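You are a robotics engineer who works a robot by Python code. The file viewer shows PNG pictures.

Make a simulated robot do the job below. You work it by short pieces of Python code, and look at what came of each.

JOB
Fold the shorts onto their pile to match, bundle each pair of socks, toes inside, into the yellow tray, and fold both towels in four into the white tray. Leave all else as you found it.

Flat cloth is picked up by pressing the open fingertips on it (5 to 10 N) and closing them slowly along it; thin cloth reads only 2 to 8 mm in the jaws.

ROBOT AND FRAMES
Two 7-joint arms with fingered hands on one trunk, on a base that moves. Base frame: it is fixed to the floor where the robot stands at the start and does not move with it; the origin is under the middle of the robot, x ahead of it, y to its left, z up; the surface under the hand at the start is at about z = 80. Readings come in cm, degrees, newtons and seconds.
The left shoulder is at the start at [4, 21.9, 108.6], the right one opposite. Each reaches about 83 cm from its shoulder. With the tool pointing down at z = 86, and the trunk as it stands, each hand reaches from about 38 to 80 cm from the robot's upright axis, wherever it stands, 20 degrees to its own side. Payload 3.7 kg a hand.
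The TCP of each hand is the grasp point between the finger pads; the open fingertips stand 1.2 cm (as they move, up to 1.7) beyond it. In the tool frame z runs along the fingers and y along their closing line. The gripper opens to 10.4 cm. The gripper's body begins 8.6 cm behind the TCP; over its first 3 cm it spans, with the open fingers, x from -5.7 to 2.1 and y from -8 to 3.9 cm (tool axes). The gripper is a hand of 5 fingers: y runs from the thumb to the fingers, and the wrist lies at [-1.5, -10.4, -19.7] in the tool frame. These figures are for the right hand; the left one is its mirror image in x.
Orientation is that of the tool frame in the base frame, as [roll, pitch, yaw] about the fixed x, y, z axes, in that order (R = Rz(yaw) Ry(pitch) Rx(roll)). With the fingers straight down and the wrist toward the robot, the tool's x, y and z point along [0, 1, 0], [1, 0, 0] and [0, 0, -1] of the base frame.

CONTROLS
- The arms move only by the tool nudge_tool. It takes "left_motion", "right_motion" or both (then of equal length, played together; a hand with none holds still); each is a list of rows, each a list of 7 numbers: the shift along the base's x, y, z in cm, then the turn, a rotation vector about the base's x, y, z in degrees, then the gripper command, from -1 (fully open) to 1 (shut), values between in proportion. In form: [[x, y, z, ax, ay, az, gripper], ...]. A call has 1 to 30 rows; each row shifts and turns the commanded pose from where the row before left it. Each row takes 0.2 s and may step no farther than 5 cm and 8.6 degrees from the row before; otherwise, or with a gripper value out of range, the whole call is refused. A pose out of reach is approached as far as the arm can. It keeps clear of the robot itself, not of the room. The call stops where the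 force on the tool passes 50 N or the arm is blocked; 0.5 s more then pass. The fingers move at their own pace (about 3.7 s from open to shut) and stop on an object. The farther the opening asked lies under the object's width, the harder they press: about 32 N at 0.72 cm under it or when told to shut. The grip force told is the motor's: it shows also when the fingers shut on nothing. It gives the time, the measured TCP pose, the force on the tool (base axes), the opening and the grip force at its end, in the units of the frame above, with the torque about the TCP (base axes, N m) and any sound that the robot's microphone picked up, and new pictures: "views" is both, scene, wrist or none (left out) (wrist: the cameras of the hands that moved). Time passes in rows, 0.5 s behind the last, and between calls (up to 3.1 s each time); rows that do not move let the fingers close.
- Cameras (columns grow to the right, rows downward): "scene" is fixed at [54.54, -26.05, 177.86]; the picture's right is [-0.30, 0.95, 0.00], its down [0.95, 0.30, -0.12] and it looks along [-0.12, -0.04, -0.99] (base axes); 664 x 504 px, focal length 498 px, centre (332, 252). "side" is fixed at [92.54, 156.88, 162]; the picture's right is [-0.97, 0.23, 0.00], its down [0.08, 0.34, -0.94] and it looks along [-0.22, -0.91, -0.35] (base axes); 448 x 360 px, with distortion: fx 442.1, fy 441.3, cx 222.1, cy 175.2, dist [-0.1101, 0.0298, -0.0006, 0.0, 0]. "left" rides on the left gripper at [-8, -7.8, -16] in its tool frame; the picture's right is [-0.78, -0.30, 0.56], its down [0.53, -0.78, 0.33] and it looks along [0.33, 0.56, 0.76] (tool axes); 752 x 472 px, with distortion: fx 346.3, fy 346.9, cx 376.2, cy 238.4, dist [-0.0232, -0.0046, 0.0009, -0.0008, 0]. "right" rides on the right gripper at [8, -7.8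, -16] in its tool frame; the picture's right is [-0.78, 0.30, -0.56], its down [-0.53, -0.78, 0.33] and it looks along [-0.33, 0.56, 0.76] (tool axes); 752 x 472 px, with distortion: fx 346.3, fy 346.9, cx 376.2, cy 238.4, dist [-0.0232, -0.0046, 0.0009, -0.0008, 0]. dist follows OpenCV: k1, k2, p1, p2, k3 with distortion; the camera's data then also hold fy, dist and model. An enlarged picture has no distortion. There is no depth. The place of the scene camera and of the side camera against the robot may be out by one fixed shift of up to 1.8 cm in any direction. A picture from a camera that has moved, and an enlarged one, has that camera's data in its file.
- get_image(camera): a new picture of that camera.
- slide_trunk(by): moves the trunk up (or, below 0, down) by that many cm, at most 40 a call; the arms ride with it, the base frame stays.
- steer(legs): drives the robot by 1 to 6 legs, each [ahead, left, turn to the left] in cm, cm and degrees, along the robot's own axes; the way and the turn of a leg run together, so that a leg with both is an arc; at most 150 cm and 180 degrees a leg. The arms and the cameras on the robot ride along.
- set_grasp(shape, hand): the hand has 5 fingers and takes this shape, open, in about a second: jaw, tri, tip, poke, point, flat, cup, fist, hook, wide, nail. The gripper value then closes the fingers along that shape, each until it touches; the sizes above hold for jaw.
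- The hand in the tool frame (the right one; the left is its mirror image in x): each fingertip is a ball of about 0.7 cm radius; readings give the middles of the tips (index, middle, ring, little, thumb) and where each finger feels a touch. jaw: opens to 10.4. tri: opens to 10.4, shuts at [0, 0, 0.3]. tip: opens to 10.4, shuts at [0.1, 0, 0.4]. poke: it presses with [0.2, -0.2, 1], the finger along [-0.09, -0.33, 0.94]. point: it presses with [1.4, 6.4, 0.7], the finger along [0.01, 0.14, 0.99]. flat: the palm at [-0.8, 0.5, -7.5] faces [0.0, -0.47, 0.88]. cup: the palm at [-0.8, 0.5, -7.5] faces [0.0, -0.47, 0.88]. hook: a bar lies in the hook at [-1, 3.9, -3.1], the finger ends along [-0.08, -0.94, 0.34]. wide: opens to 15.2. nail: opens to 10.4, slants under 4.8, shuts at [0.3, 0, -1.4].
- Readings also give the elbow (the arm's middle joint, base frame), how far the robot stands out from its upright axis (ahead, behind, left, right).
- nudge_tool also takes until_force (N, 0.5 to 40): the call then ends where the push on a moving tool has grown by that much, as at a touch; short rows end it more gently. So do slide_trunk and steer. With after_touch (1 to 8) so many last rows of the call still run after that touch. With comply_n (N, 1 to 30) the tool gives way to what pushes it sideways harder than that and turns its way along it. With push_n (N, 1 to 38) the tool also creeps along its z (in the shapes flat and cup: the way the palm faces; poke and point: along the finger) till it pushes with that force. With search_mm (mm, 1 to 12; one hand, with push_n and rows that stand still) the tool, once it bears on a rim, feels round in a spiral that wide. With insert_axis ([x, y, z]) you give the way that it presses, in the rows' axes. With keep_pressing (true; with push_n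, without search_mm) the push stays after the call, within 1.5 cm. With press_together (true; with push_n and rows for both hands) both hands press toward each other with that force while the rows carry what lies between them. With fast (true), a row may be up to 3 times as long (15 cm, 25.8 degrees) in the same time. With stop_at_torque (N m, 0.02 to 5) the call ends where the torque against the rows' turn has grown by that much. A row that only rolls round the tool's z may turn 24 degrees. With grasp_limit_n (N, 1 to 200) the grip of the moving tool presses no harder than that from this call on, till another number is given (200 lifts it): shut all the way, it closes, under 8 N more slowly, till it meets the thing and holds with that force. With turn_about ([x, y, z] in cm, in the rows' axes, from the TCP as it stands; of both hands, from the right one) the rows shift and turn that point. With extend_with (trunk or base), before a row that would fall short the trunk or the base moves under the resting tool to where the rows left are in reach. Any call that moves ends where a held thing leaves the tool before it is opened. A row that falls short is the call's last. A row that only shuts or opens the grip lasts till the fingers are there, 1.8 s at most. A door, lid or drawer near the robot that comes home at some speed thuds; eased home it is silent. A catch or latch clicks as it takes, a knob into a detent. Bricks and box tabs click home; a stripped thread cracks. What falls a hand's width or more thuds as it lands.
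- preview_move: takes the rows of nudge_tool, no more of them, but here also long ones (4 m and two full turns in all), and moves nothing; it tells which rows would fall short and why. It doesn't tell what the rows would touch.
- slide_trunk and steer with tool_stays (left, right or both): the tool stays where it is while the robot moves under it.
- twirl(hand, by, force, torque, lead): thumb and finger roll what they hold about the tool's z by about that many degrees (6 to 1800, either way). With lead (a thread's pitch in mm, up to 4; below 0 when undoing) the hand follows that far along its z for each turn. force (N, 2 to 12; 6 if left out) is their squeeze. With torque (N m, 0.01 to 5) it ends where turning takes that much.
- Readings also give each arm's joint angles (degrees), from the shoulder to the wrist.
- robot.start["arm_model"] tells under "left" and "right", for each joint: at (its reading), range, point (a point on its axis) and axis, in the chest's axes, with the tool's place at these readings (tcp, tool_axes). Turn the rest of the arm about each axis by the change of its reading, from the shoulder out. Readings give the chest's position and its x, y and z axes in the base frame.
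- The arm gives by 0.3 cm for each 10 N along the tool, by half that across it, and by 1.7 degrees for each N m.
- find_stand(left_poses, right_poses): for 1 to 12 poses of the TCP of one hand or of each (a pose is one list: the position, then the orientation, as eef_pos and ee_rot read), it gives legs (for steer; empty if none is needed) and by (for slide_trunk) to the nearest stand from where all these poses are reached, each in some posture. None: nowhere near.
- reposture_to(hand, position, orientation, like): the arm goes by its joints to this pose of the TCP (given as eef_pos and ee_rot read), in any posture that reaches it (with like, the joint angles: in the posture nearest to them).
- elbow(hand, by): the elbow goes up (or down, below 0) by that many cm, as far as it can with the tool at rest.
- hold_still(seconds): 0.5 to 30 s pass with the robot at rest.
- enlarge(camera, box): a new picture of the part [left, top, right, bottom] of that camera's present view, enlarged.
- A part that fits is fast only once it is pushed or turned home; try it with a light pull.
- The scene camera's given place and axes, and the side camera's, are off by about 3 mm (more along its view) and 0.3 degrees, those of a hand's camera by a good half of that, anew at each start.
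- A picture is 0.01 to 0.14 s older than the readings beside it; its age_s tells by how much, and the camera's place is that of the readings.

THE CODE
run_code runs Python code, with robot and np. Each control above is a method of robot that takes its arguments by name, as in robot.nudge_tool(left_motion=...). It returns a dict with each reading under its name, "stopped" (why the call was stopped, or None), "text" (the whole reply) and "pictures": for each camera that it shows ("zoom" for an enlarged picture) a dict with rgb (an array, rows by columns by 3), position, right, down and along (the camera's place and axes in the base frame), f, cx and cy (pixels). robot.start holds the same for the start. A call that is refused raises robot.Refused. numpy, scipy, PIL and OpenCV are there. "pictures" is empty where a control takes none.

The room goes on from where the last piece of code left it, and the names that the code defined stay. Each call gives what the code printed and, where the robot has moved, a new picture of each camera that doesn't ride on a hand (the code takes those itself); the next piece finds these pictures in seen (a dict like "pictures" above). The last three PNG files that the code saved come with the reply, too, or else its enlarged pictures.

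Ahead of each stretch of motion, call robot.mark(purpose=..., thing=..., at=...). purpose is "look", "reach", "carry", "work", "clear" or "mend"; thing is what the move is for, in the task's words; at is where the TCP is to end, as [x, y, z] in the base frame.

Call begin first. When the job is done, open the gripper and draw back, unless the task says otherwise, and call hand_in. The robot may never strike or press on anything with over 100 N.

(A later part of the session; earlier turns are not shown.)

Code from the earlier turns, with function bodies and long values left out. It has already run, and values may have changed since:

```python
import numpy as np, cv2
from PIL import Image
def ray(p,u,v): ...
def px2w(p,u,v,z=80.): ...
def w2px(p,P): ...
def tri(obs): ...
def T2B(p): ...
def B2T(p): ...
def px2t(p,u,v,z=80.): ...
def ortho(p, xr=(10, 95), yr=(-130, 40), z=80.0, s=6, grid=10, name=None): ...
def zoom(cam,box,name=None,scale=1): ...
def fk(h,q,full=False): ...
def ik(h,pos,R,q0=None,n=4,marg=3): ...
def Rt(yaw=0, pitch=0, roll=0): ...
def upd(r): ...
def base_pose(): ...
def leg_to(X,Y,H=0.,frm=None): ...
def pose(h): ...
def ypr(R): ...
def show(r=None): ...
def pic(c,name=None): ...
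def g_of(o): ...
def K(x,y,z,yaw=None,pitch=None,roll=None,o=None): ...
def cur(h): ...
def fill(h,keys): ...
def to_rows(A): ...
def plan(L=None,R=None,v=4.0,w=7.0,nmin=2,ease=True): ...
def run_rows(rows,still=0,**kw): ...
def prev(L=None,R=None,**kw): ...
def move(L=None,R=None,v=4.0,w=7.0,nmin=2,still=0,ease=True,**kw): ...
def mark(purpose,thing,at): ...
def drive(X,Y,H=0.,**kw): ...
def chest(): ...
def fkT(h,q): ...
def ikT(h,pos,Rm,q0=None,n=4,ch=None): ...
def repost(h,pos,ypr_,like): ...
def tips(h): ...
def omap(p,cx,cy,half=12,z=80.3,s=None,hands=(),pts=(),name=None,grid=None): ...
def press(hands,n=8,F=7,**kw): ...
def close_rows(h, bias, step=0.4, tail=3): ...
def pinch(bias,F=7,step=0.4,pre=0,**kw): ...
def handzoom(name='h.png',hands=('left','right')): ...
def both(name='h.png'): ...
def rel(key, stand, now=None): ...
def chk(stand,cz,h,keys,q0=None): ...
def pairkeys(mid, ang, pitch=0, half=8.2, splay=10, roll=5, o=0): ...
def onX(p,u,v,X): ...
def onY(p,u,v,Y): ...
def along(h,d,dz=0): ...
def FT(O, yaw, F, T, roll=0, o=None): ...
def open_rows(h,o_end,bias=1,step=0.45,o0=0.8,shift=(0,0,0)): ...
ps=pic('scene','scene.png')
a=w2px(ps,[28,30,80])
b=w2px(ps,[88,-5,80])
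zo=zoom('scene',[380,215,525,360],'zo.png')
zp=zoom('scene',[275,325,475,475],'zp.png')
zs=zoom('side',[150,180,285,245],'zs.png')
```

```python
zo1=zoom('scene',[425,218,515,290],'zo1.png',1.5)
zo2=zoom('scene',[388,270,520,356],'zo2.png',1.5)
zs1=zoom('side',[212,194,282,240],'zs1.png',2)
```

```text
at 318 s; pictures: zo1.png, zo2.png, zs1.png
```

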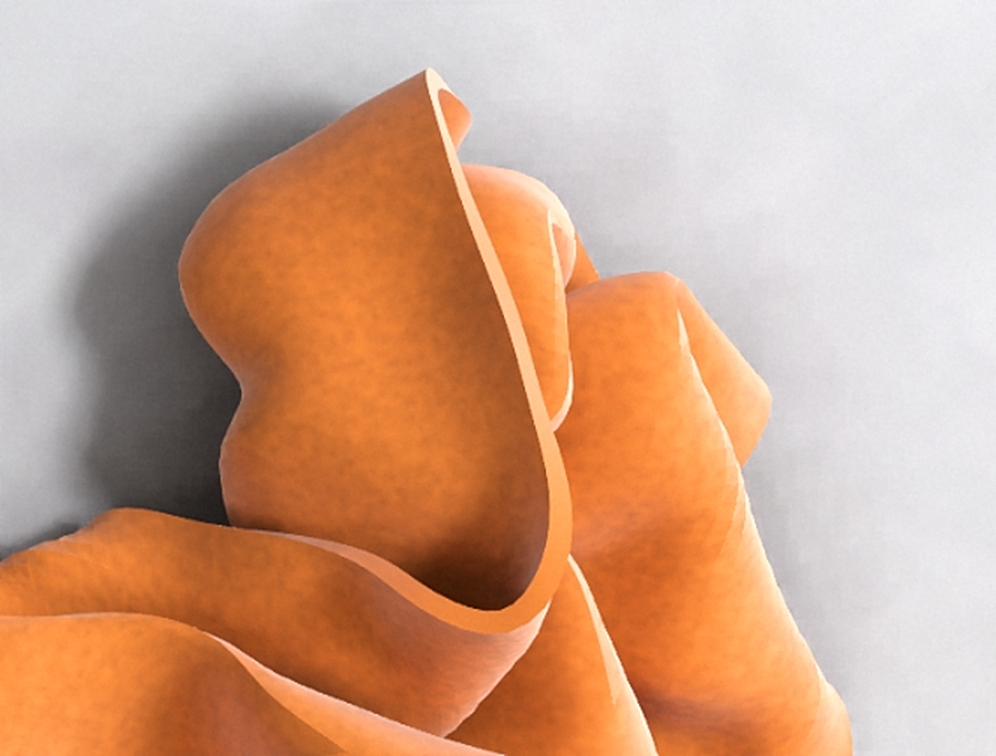

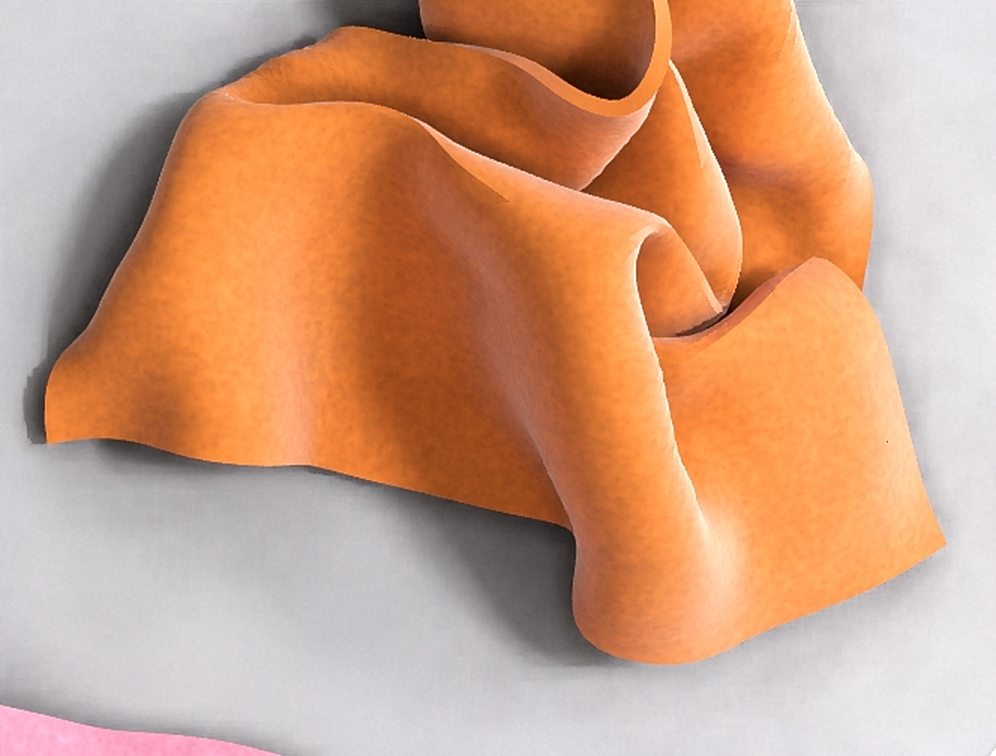

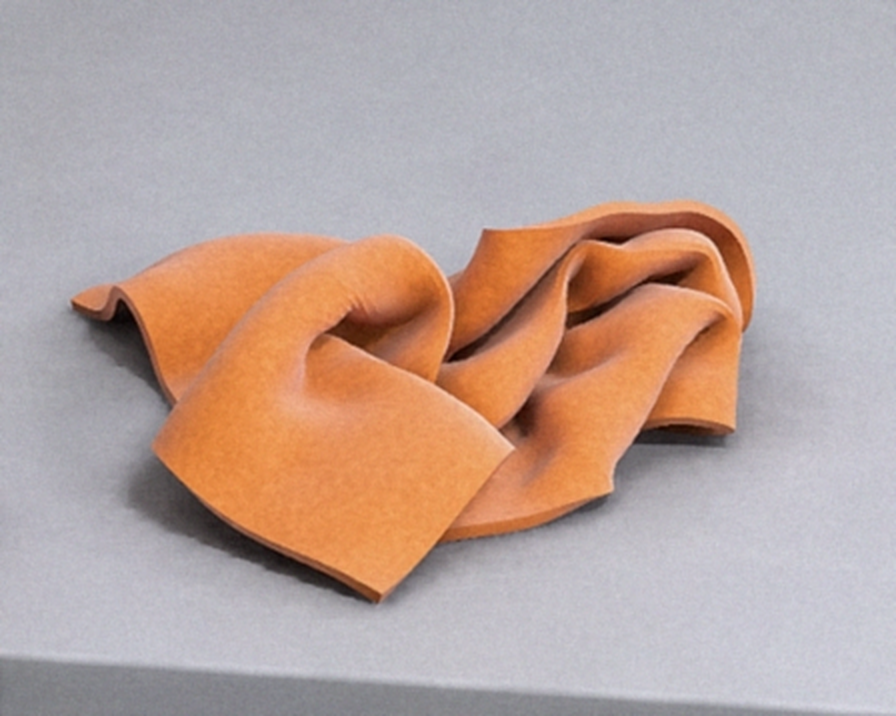

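```python
def T3(obs):
    X,res=tri(obs); return B2T(X).round(1),res
print('A',T3([(zo2,47/1.5,443/1.5),(zs1,70/2,303/2)]))
print('B',T3([(zo2,946/1.5,544/1.5),(zs1,378/2,598/2)]))
print('B2',T3([(zo2,820/1.5,258/1.5),(zs1,513/2,450/2)]))
print('loop',T3([(zo2,650/1.5,662/1.5),(zs1,155/2,452/2)]))
print('top',T3([(zo2,650/1.5,225/1.5),(zs1,440/2,270/2)]))
omap(zo,43,14,half=16,z=82,name='o1.png',grid=2)
zp1=zoom('scene',[335,340,475,430],'zp1.png',1.5)
zp2=zoom('scene',[280,365,410,465],None,1.5)
zs2=zoom('side',[152,190,218,236],'zs2.png',2)
```

```text
A (array([54.4,  5.9, 79.9]), array([0.44, 0.44]))
B (array([42. , 25.6, 79.8]), array([0.43, 0.43]))
B2 (array([38.5, 18.3, 81.5]), array([0.38, 0.38]))
loop (array([49.5, 20.9, 82. ]), array([0.49, 0.49]))
top (array([41.3, 13.6, 85.5]), array([0.34, 0.34]))
at 318 s; pictures: o1.png, zp1.png, zs2.png
```

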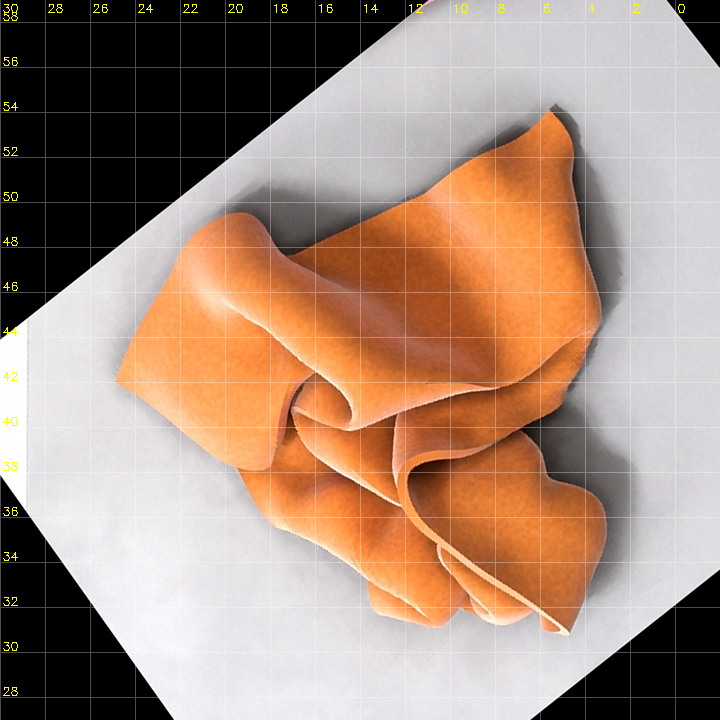

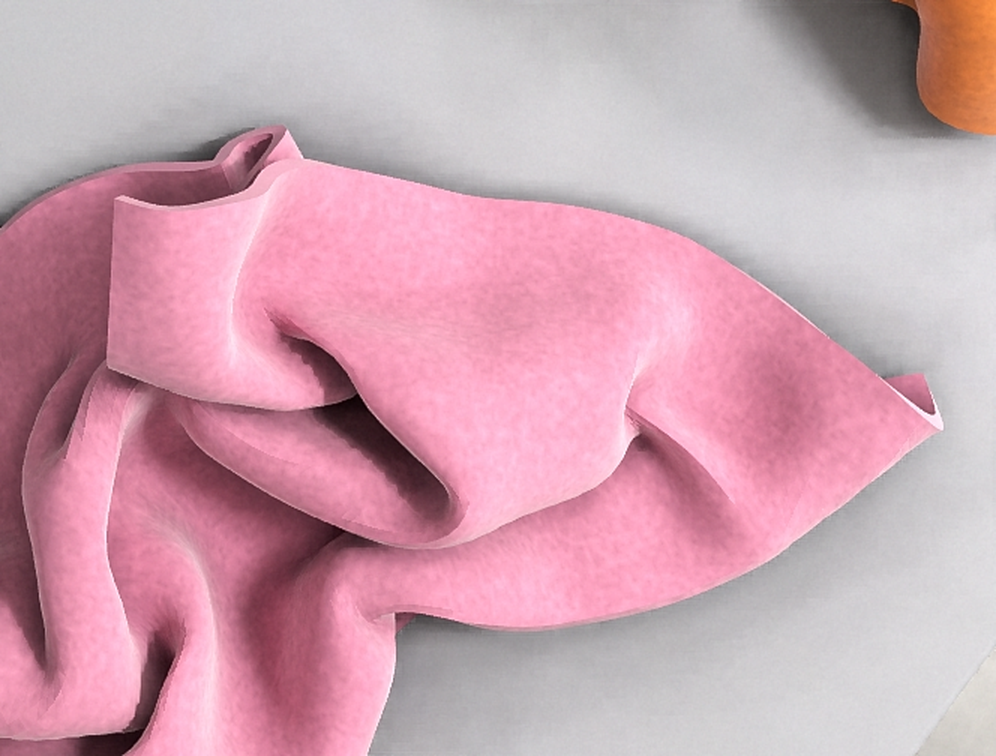

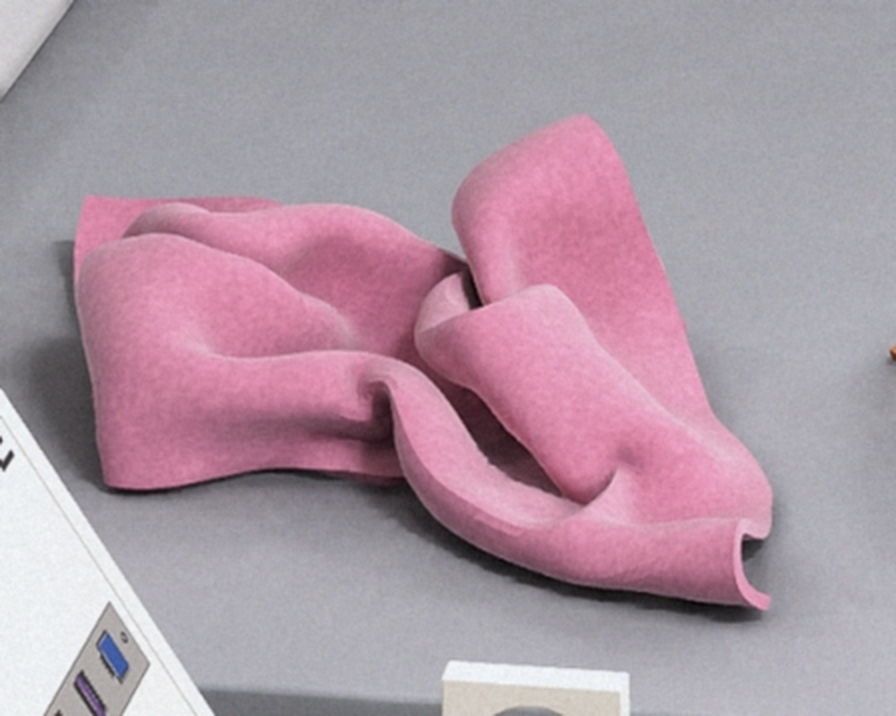

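```python
pl=pic('left','l.png'); pr=pic('right','r.png')
zt=zoom('side',[180,105,260,155],'zt.png',2)
print(B2T(pl['position']),B2T(pr['position']))
```

```text
[ 60.84210961 -79.78643305 115.12      ] [  58.48691041 -114.40537492  116.12      ]
at 318 s; pictures: l.png, r.png, zt.png
```

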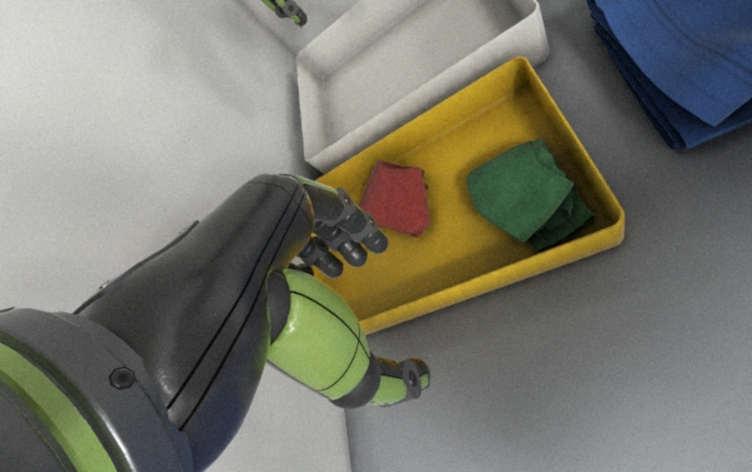

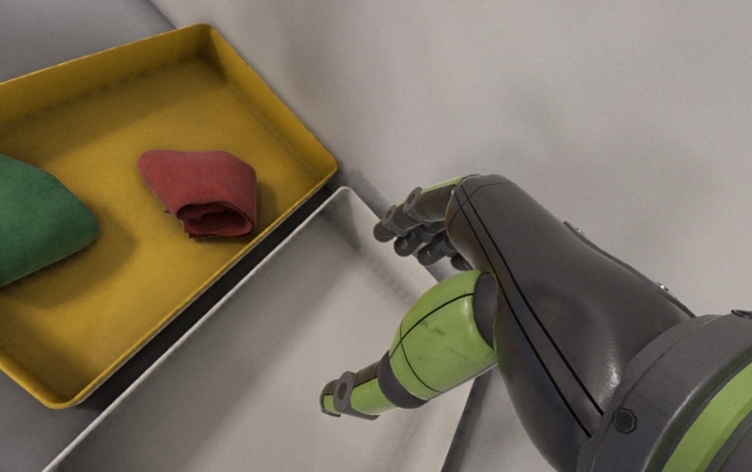

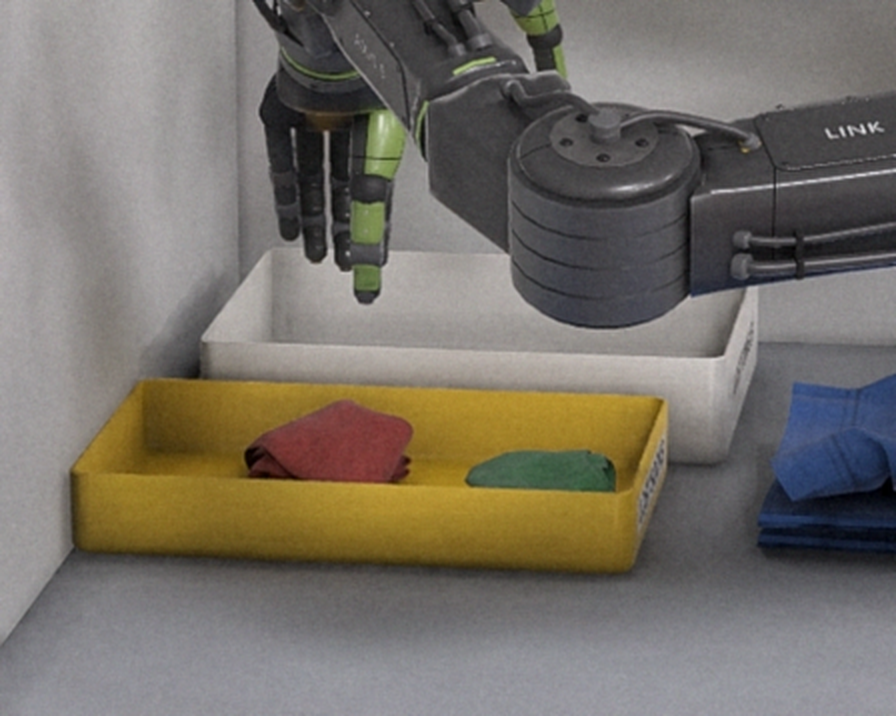

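```python
print('far-left rim',T3([(pl,316,172),(pr,344,186),(zt,203/2,340/2)]))
print('near-left rim',T3([(pl,536,10),(zt,720/2,360/2)]))
print('far-right rim',T3([(pl,298,56),(zt,272/2,249/2)]))
for z in (86.5,87.5):
    print(z,[px2t(pl,*q,z).round(1) for q in [(316,172),(536,10),(298,56)]],[px2t(pr,*q,z).round(1) for q in [(344,186),(45,468),(445,468)]])
print('yellow',T3([(pl,623,218),(zt,632/2,492/2)]),T3([(pl,524,57),(pr,62,406),(zt,666/2,399/2)]))
print(px2t(zt,720/2,462/2,80))
```

```text
far-left rim (array([  85.1, -114.3,   85.7]), array([1.16, 0.47, 1.1 ]))
near-left rim (array([  52.9, -113.9,   86.9]), array([0.37, 0.37]))
far-right rim (array([  85.4, -140.8,   86.2]), array([0.32, 0.32]))
86.5 [array([  83.5, -111.8,   86.5]), array([  52.5, -114.7,   86.5]), array([  84.8, -139.7,   86.5])] [array([  84.3, -114.8,   86.5]), array([  52.9, -114.4,   86.5]), array([  68.8, -141.3,   86.5])]
87.5 [array([  82.7, -110.7,   87.5]), array([  52.7, -113.5,   87.5]), array([  83.9, -137.6,   87.5])] [array([  83.4, -114.8,   87.5]), array([  53.1, -114.4,   87.5]), array([  68.4, -140.4,   87.5])]
yellow (array([ 55.9, -90.7,  84.8]), array([0.36, 0.36])) (array([  55.7, -112.1,   84.5]), array([0.42, 0.39, 0.68]))
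[  53.20390023 -114.741569     80.        ]
at 318 s; pictures: none, as the robot has not moved
```

```python
for stand in [(-2,-12,30),(2,-14,35),(0,-8,25)]:
    print(stand)
    chk(stand,112.7,'left',[K(42.5,22,81.3,55,3,0),K(39,27,85,28,3,-5)])
    chk(stand,112.7,'right',[K(50,6.5,81.3,22,3,0)])
print(px2t(zs1,220,270,80.4),px2t(zs1,305,247,80.4))
print([ (j['range']) for j in robot.start['arm_model']['left']['joints']] if 'joints' in robot.start['arm_model']['left'] else robot.start['arm_model']['left'].keys())
```

```text
(-2, -12, 30)
left [42.5, 22, 81.3, 55, 3, 0] err 0.0 [ 56.  15. -66.  89.  16. -97.  81.] elb [10. 28. 96.]
left [39, 27, 85, 28, 3, -5] err 0.0 [ 55.  37. -59. 103.  34. -75.  56.] elb [ 1. 35. 98.]
right [50, 6.5, 81.3, 22, 3, 0] err 0.0 [ 51.  26. -62. 100.  20. -86.  66.] elb [ 39. -28.  95.]
(2, -14, 35)
left [42.5, 22, 81.3, 55, 3, 0] err 0.0 [ 55.  17. -67.  94.  16. -97.  80.] elb [ 9. 27. 96.]
left [39, 27, 85, 28, 3, -5] err 0.0 [ 55.  38. -60. 105.  37. -73.  53.] elb [ 0. 34. 98.]
right [50, 6.5, 81.3, 22, 3, 0] err 0.0 [ 48.  28. -62. 107.  17. -93.  72.] elb [ 43. -28.  94.]
(0, -8, 25)
left [42.5, 22, 81.3, 55, 3, 0] err 0.0 [  53.   20.  -67.  100.   15. -106.   88.] elb [13. 32. 95.]
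left [39, 27, 85, 28, 3, -5] err 0.0 [ 51.  43. -60. 115.  32. -81.  66.] elb [ 3. 40. 98.]
right [50, 6.5, 81.3, 22, 3, 0] err 0.0 [ 50.  27. -63. 105.  20. -87.  65.] elb [ 39. -28.  95.]
[40.78912049 22.76270623 80.4       ] [35.69510184 18.92603532 80.4       ]
dict_keys(['at', 'range', 'point', 'axis', 'slides', 'tcp', 'tool_axes'])
at 318 s; pictures: none, as the robot has not moved
```

```python
print(robot.start['arm_model']['left']['range'])
stand=(-2,-12,30)
kl=rel(K(44,22,96,50,3,0,5),stand); kr=rel(K(52,-6,96,25,3,0,6),stand)
print(kl,kr)
c=cur('left')
prev([K((c[0]+kl[0])/2,(c[1]+kl[1])/2+2,99,(c[3]+kl[3])/2,2,0),[*kl[:2],99,*kl[3:]]],[K(68,-116,100,5,1,0),[*kr[:2],99,*kr[3:]]])
```

```text
[[-66.0, 170.0], [-23.0, 147.0], [-147.0, 147.0], [2.0, 144.0], [-164.0, 164.0], [-115.0, 115.0], [-172.0, 172.0]]
[np.float64(73.29971951732382), np.float64(-86.14414828585302), 96, np.float64(12.200000000000003), 3, 0, 5] [np.float64(62.45956211404601), np.float64(-113.17174506159617), 96, np.float64(-12.799999999999997), 3, 0, 6]
15 rows: every row is in reach
left fingertips at the last pose, as now bent (base frame): [[41.2, -108.0, 98.8], [41.5, -106.3, 98.8], [41.7, -104.6, 99.2], [41.9, -103.2, 100.4], [33.3, -106.2, 98.4]]
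right fingertips at the last pose, as now bent (base frame): [[22.0, -130.2, 98.9], [21.1, -131.6, 98.9], [20.2, -133.1, 99.3], [19.3, -134.2, 100.8], [13.5, -125.2, 98.4]]
at 318 s; pictures: scene, side
```

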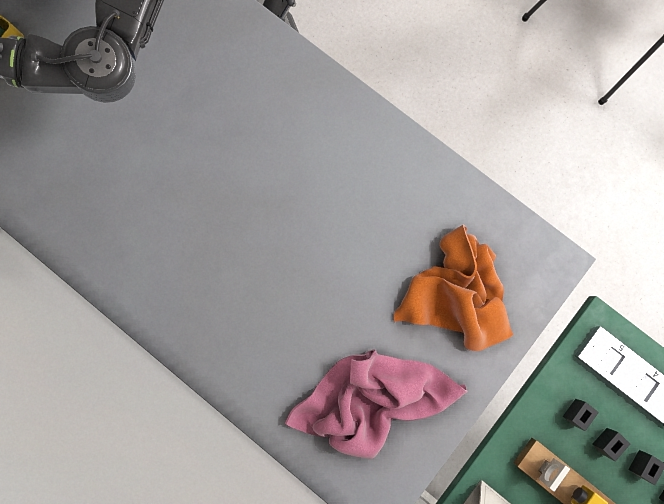

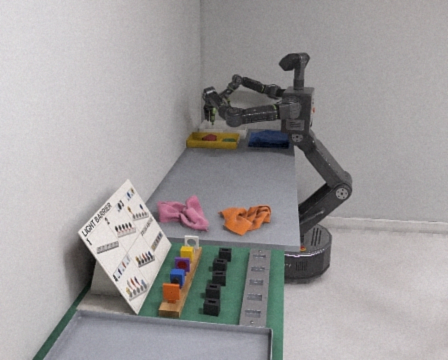

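```python
mark('reach','orange towel',[41.3,20,99])
r=drive(-2,-12,30); show()
pl=pic('left','l.png'); pr=pic('right','r.png')
```

```text
t 323.1 stopped None base [ -2.1 -12.5  29.7] chest z 112.7
  left [41.45 19.79 99.04] [-42.2  -0.2   0. ] F [-0.4 -1.   0.8] open 6.42 gf 0.0 q [82.2, 30.2, -65.7, 82.5, 94.1, -74.8, -22.4] elb [  8.  35. 110.]
  right [ 60.7   -8.38 100.  ] [52.6 -0.2 -0.2] F [-0.6 -0.   0. ] open 8.62 gf 0.0 q [78.9, 55.3, -60.5, 92.2, 76.7, -74.2, 11.1] elb [ 42. -42. 110.]
at 323 s; pictures: scene, side, l.png, r.png
```

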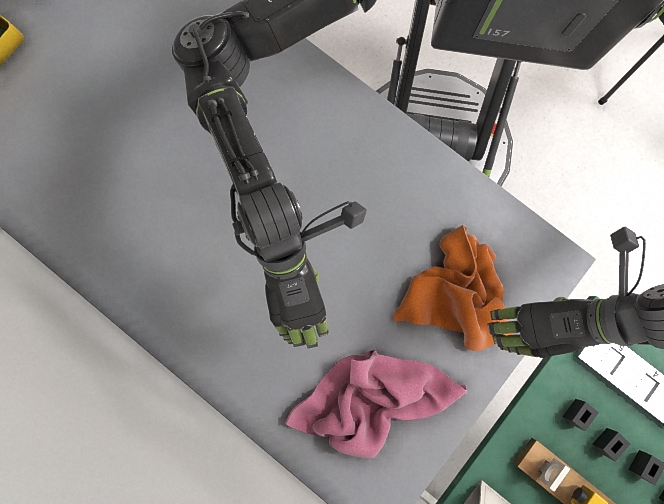

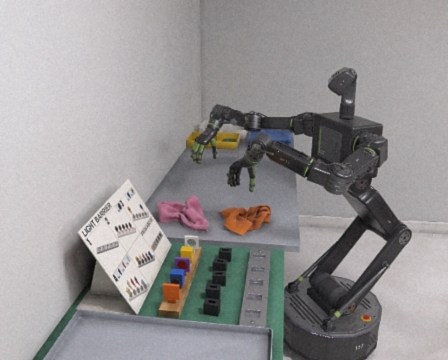

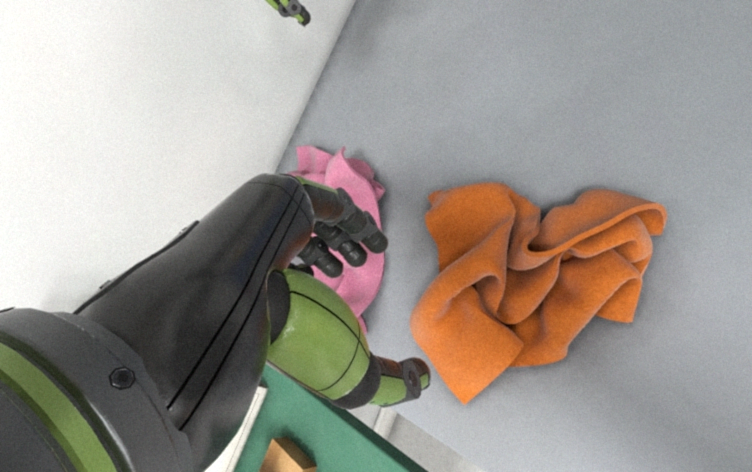

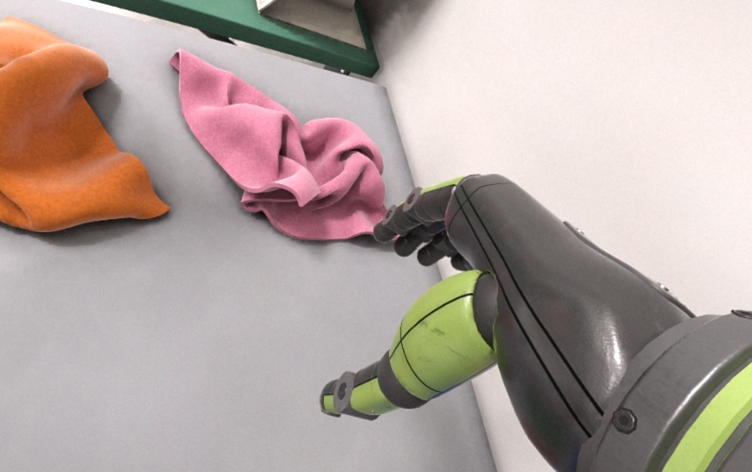

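```python
zl=zoom('left',[400,170,680,415],'zl.png',1.4)
zr=zoom('right',[160,40,410,255],'zr.png',1.4)
zr2=zoom('right',[0,10,200,245],'zr2.png',1.2)
```

```text
at 323 s; pictures: zl.png, zr.png, zr2.png
```

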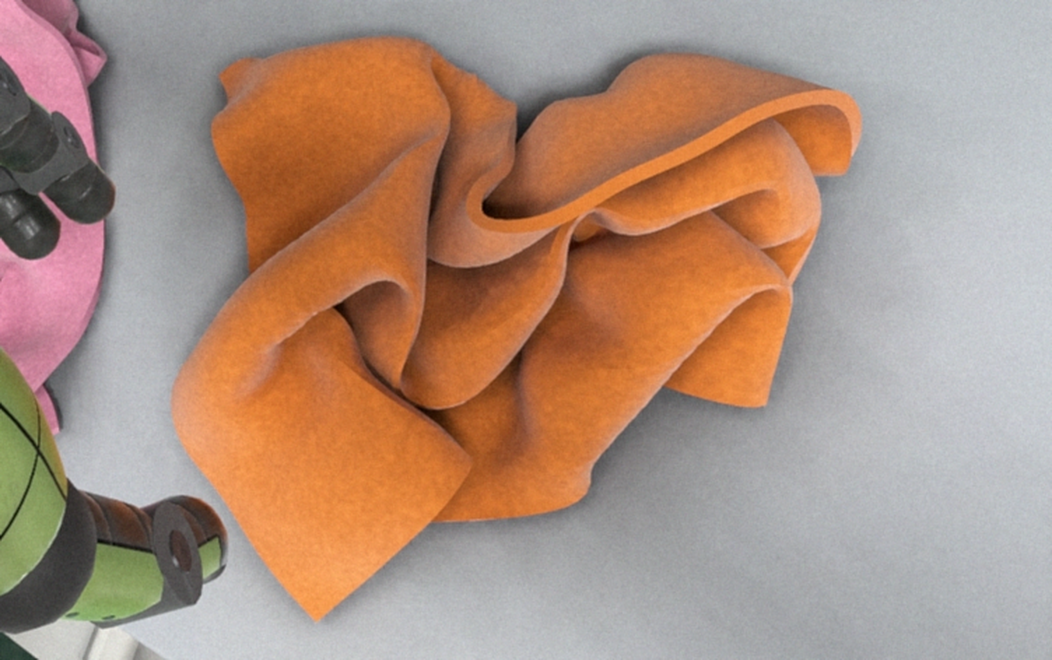

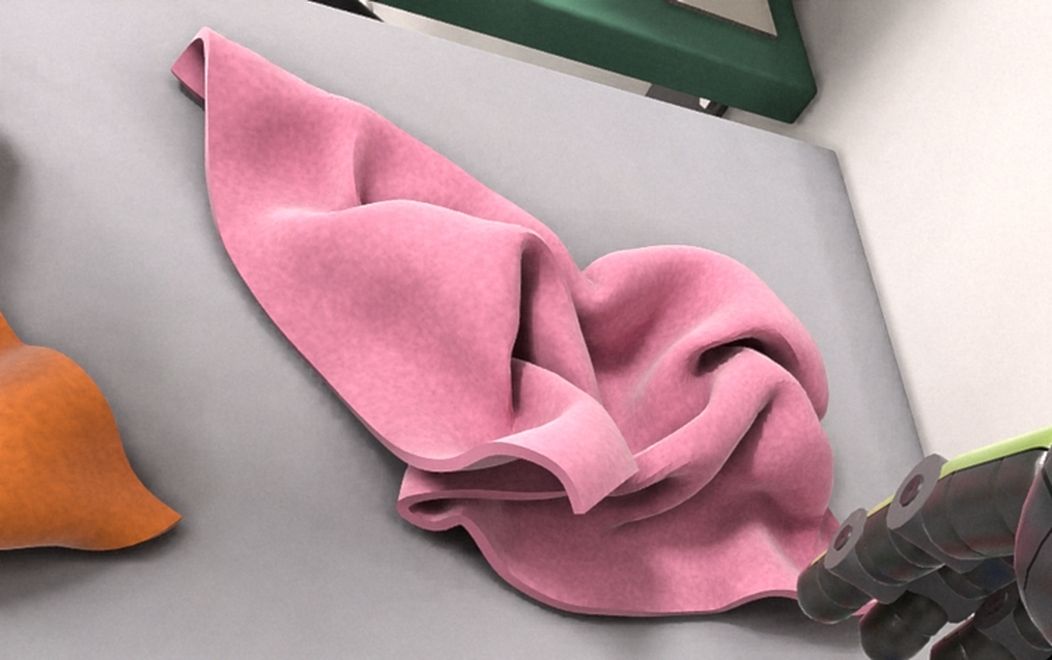

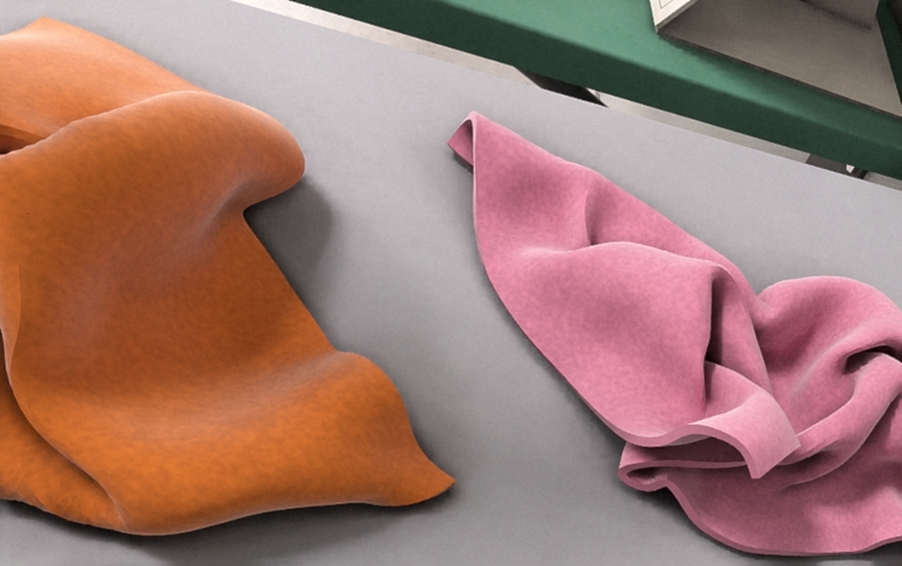

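```python
s=1.4
print('B',T3([(zo2,946/1.5,544/1.5),(zs1,378/2,598/2),(zl,317/s,622/s),(zr2,45/1.2,17/1.2)]))
print('A',T3([(zo2,47/1.5,443/1.5),(zs1,70/2,303/2),(zr2,455/1.2,483/1.2)]))
print('B2',T3([(zo2,820/1.5,258/1.5),(zs1,513/2,450/2),(zl,470/s,462/s)]))
print('low',T3([(zs1,610/2,490/2),(zl,587/s,495/s)]))
print('C',T3([(zs1,735/2,432/2),(zl,767/s,405/s)]))
a=omap(zl,42,17,half=12,z=80.8,grid=2)
b=omap(zr2,48,12,half=12,z=80.8,grid=2)
Image.fromarray(np.hstack([a,b])).save('o1.png')
```

```text
B (array([41.8, 25.9, 79.8]), array([0.41, 0.64, 0.53, 0.23]))
A (array([54.3,  5.9, 79.8]), array([0.32, 0.56, 0.24]))
B2 (array([38.3, 18.6, 81.5]), array([0.41, 0.51, 0.44]))
low (array([35.2, 18.5, 80.3]), array([0.5, 0.5]))
C (array([31.4, 14. , 80.4]), array([0.46, 0.46]))
at 323 s; pictures: o1.png
```

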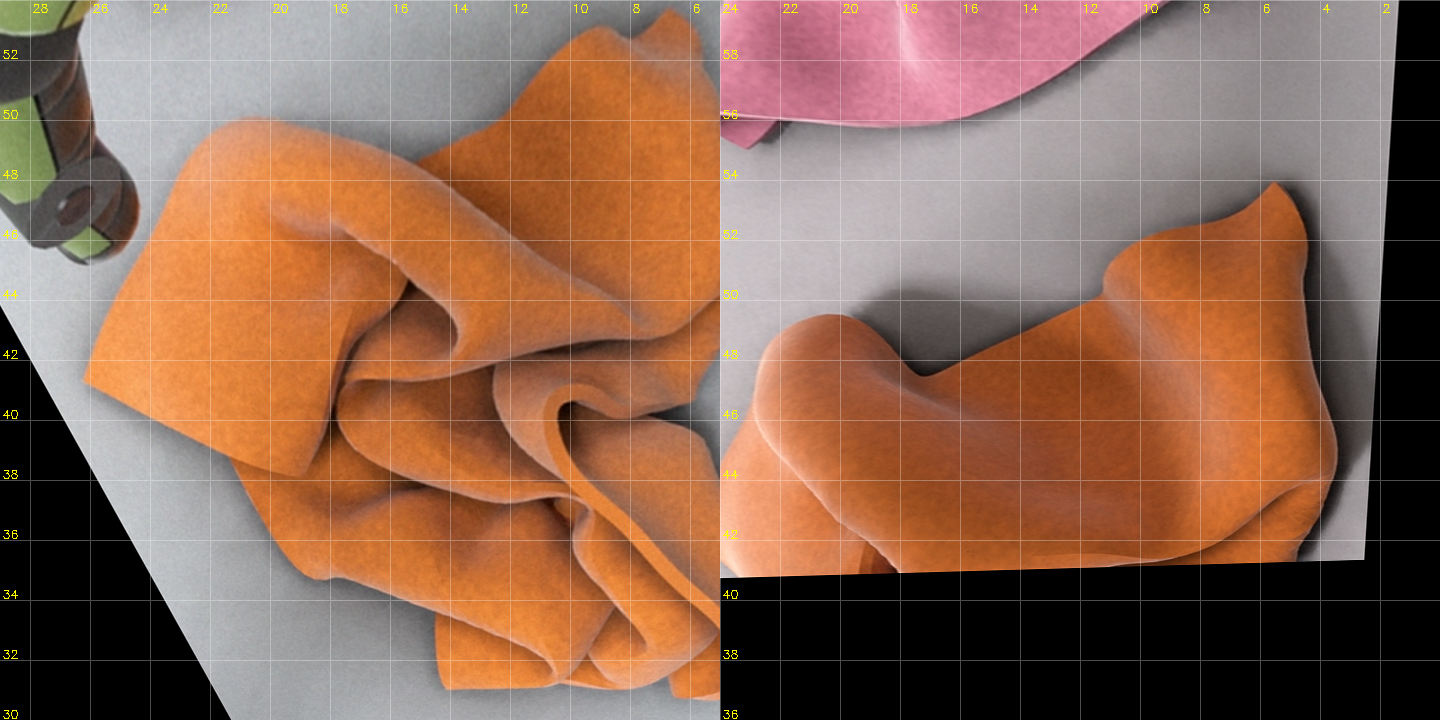

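```python
L=[K(42,22,92,15,0,0,4.2),K(42,22.8,84.5,61,-1,0,3.2)]
R=[K(57,-7,94,34,1,0,6.5),K(54,-4,88,20,3,0,4.0)]
prev(L,R)
mark('reach','orange towel',[42,22.8,84.5])
r=move(L,R,v=3.5,w=8); show()
pl=pic('left','l.png'); pr=pic('right')
a=omap(pl,42,21,half=9,z=80.8,hands=['left'],grid=2); b=omap(pr,50,7,half=9,z=80.8,grid=2)
Image.fromarray(np.hstack([a,b])).save('o1.png'); print(tips('left').round(1))
```

```text
16 rows: every row is in reach
left fingertips at the last pose, as now bent (base frame): [[50.8, 8.2, 84.0], [49.7, 9.5, 84.0], [48.7, 10.8, 84.4], [47.8, 11.9, 85.6], [44.2, 3.5, 84.2]]
right fingertips at the last pose, as now bent (base frame): [[53.9, -22.6, 87.8], [53.9, -24.3, 87.8], [53.9, -26.0, 88.2], [53.8, -27.4, 89.7], [44.0, -23.0, 87.4]]
t 326.3 stopped None base [ -2.1 -12.5  29.7] chest z 112.61
  left [42.03 22.75 84.5 ] [61.1 -1.   0. ] F [-0.5 -0.4 -0.1] open 3.33 gf 0.0 q [71.5, 19.8, -79.5, 89.1, 36.5, -97.7, 94.8] elb [ 11.  31. 103.]
  right [53.96 -4.06 88.02] [20.1  3.1  0.3] F [-0.5 -0.1  0.1] open 3.81 gf 0.0 q [65.1, 48.5, -69.1, 112.2, 38.1, -82.8, 69.5] elb [ 41. -39. 104.]
[[43.7 24.5 84.1]
 [42.2 25.4 84. ]
 [40.8 26.2 84.5]
 [39.6 27.1 85.7]
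 [40.8 20.7 84.3]]
at 326 s; pictures: scene, side, l.png, o1.png
```

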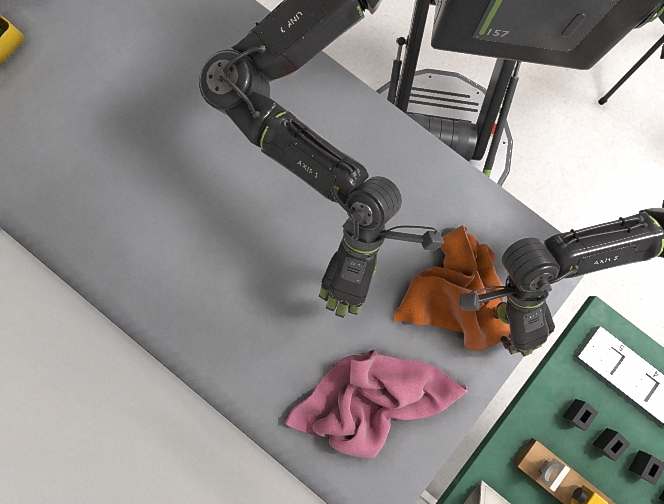

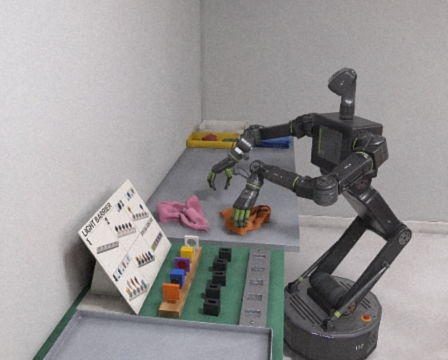

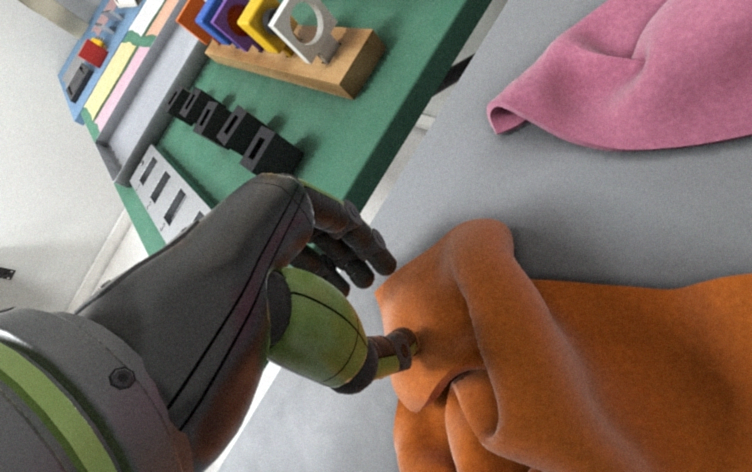

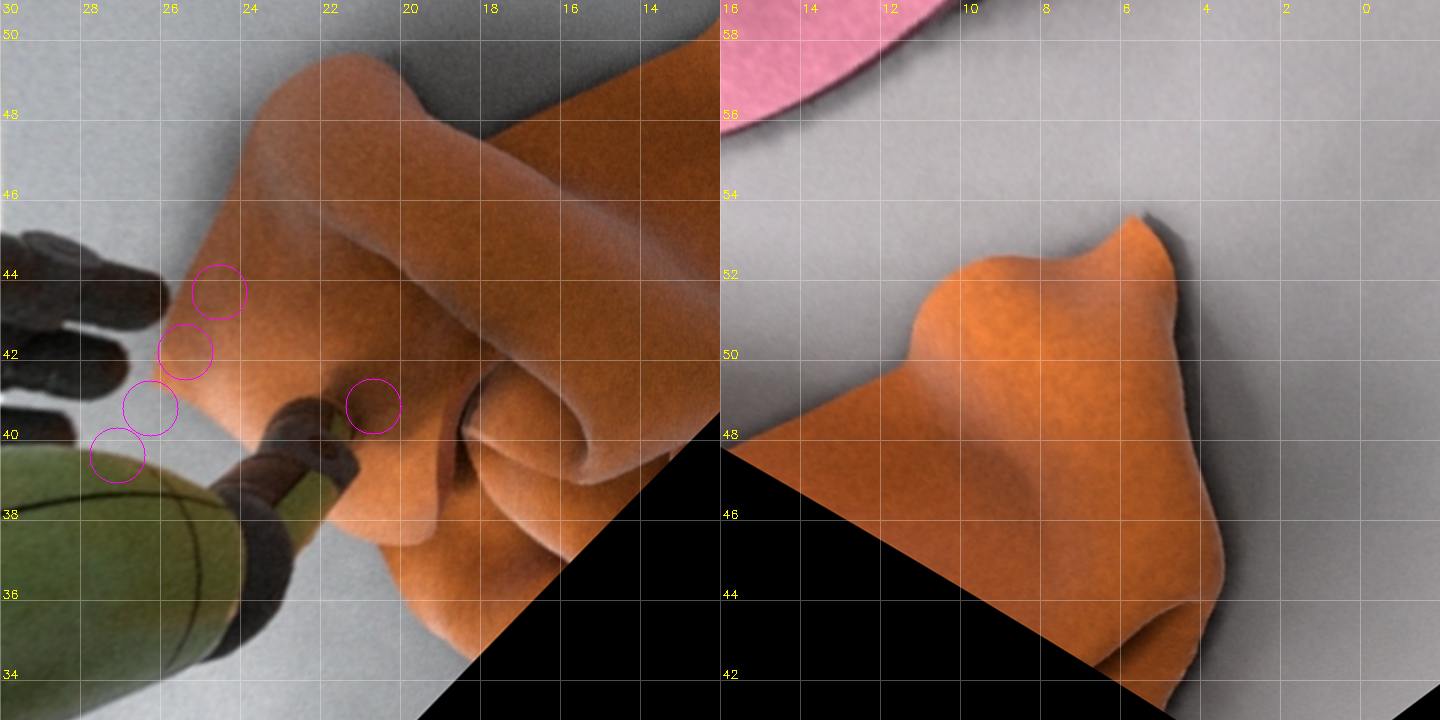

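```python
mark('reach','orange towel',[41.5,21.6,81.3])
r=move([K(42.2,22.6,82.2,61,-1,0,3.2)],None,v=1.5,ease=False)
r=pinch({'left':1},F=7,step=0.3,pre=6,grasp_limit_n=14); show()
print(tips('left').round(1))
zl=zoom('left',[300,190,560,440],'zl.png',1.2)
zs=zoom('side',[205,185,285,240],'zs.png',2)
```

```text
t 331.6 stopped None base [ -2.1 -12.5  29.7] chest z 112.64
  left [41.55 21.52 81.81] [61.  -0.8 -0.2] F [1.1 1.5 7.5] open 1.57 gf 14.2 q [68.3, 18.9, -80.7, 89.3, 33.5, -96.7, 96.9] elb [ 11.  30. 102.]
  right [53.95 -4.06 88.01] [20.1  3.1  0.3] F [-0.5 -0.2  0.1] open 4.02 gf 0.0 q [65.1, 48.5, -69.1, 112.1, 38.1, -82.6, 69.4] elb [ 41. -39. 104.]
[[42.7 22.5 81.5]
 [41.3 23.5 81.4]
 [39.6 23.9 81.8]
 [38.4 24.8 83. ]
 [41.4 21.2 81.8]]
at 332 s; pictures: scene, side, zl.png, zs.png
```

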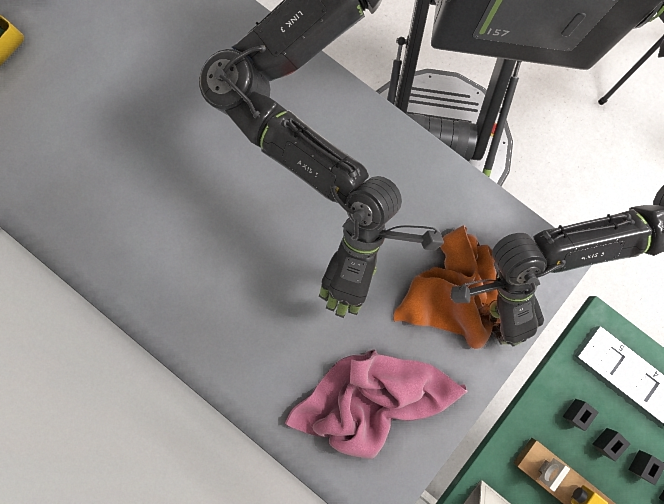

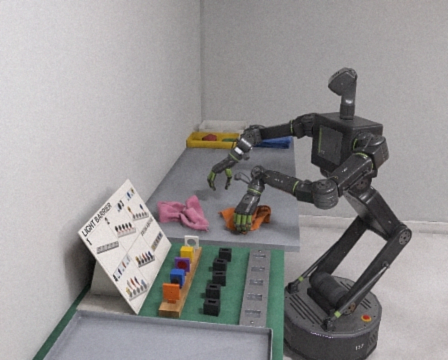

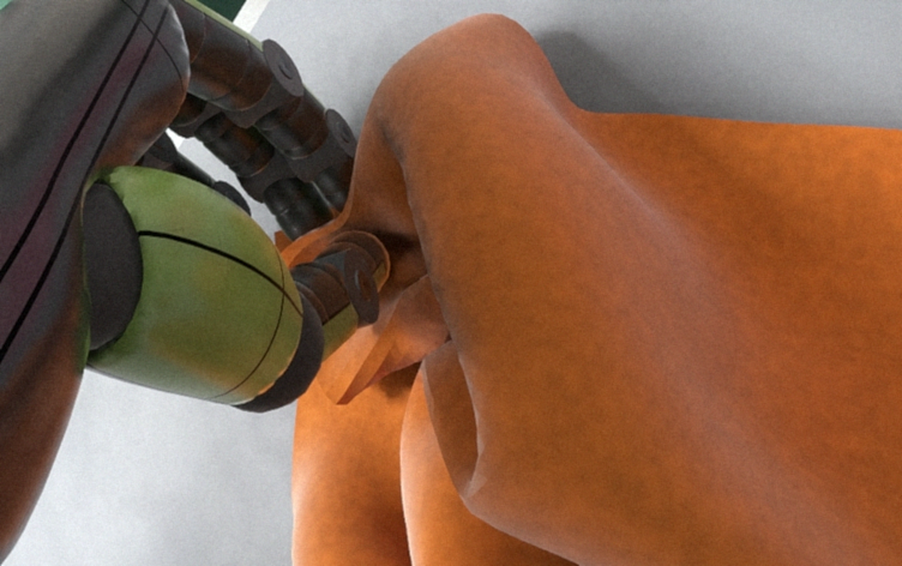

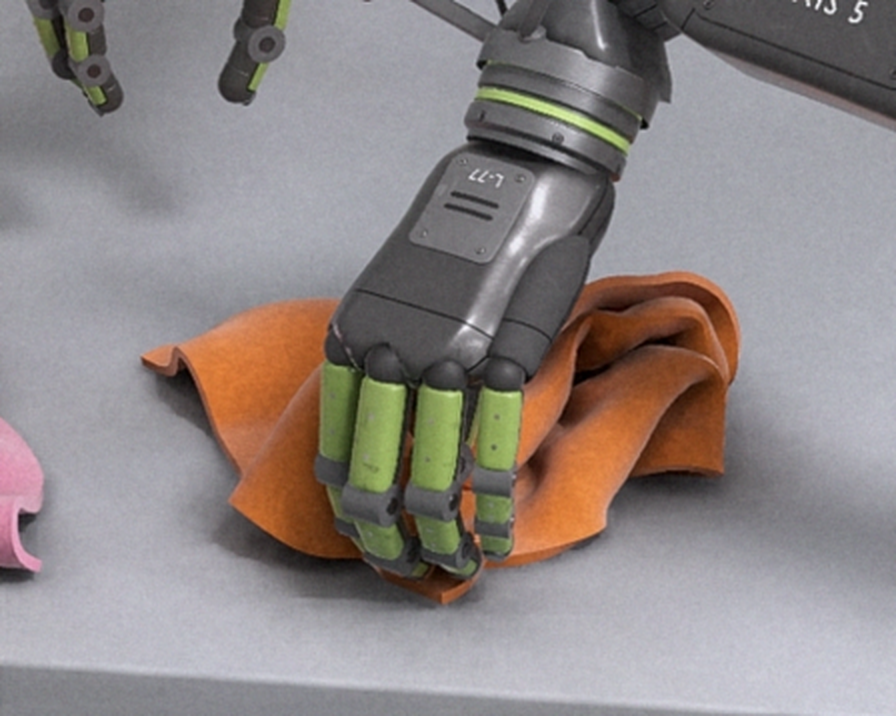

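```python
mark('work','orange towel',[41,25.5,86])
r=move([K(41.5,22.2,84,55,0,0,0),K(41,25.5,86,34,0,-4,0)],None,v=1.5,w=5,still=1); show()
print(tips('left').round(1))
zl=zoom('left',[300,170,620,450],'zl.png',1.2)
zs=zoom('side',[205,185,285,245],'zs.png',2)
```

```text
t 333.5 stopped None base [ -2.1 -12.5  29.7] chest z 112.64
  left [40.89 25.42 85.59] [34.1 -0.2 -3.6] F [-0.5 -0.6 -0.1] open 1.02 gf 13.9 q [70.3, 34.3, -76.9, 98.4, 41.4, -76.4, 70.1] elb [  5.  36. 104.]
  right [53.96 -4.03 88.  ] [20.1  3.1  0.3] F [-0.9  0.2  0. ] open 4.02 gf 0.0 q [65.1, 48.5, -69.1, 112.1, 38.1, -82.7, 69.5] elb [ 41. -39. 104.]
[[42.3 25.7 85.2]
 [41.2 27.  85.3]
 [40.  28.1 85.4]
 [39.2 29.5 86.5]
 [40.7 25.1 85.6]]
at 334 s; pictures: scene, side, zl.png, zs.png
```

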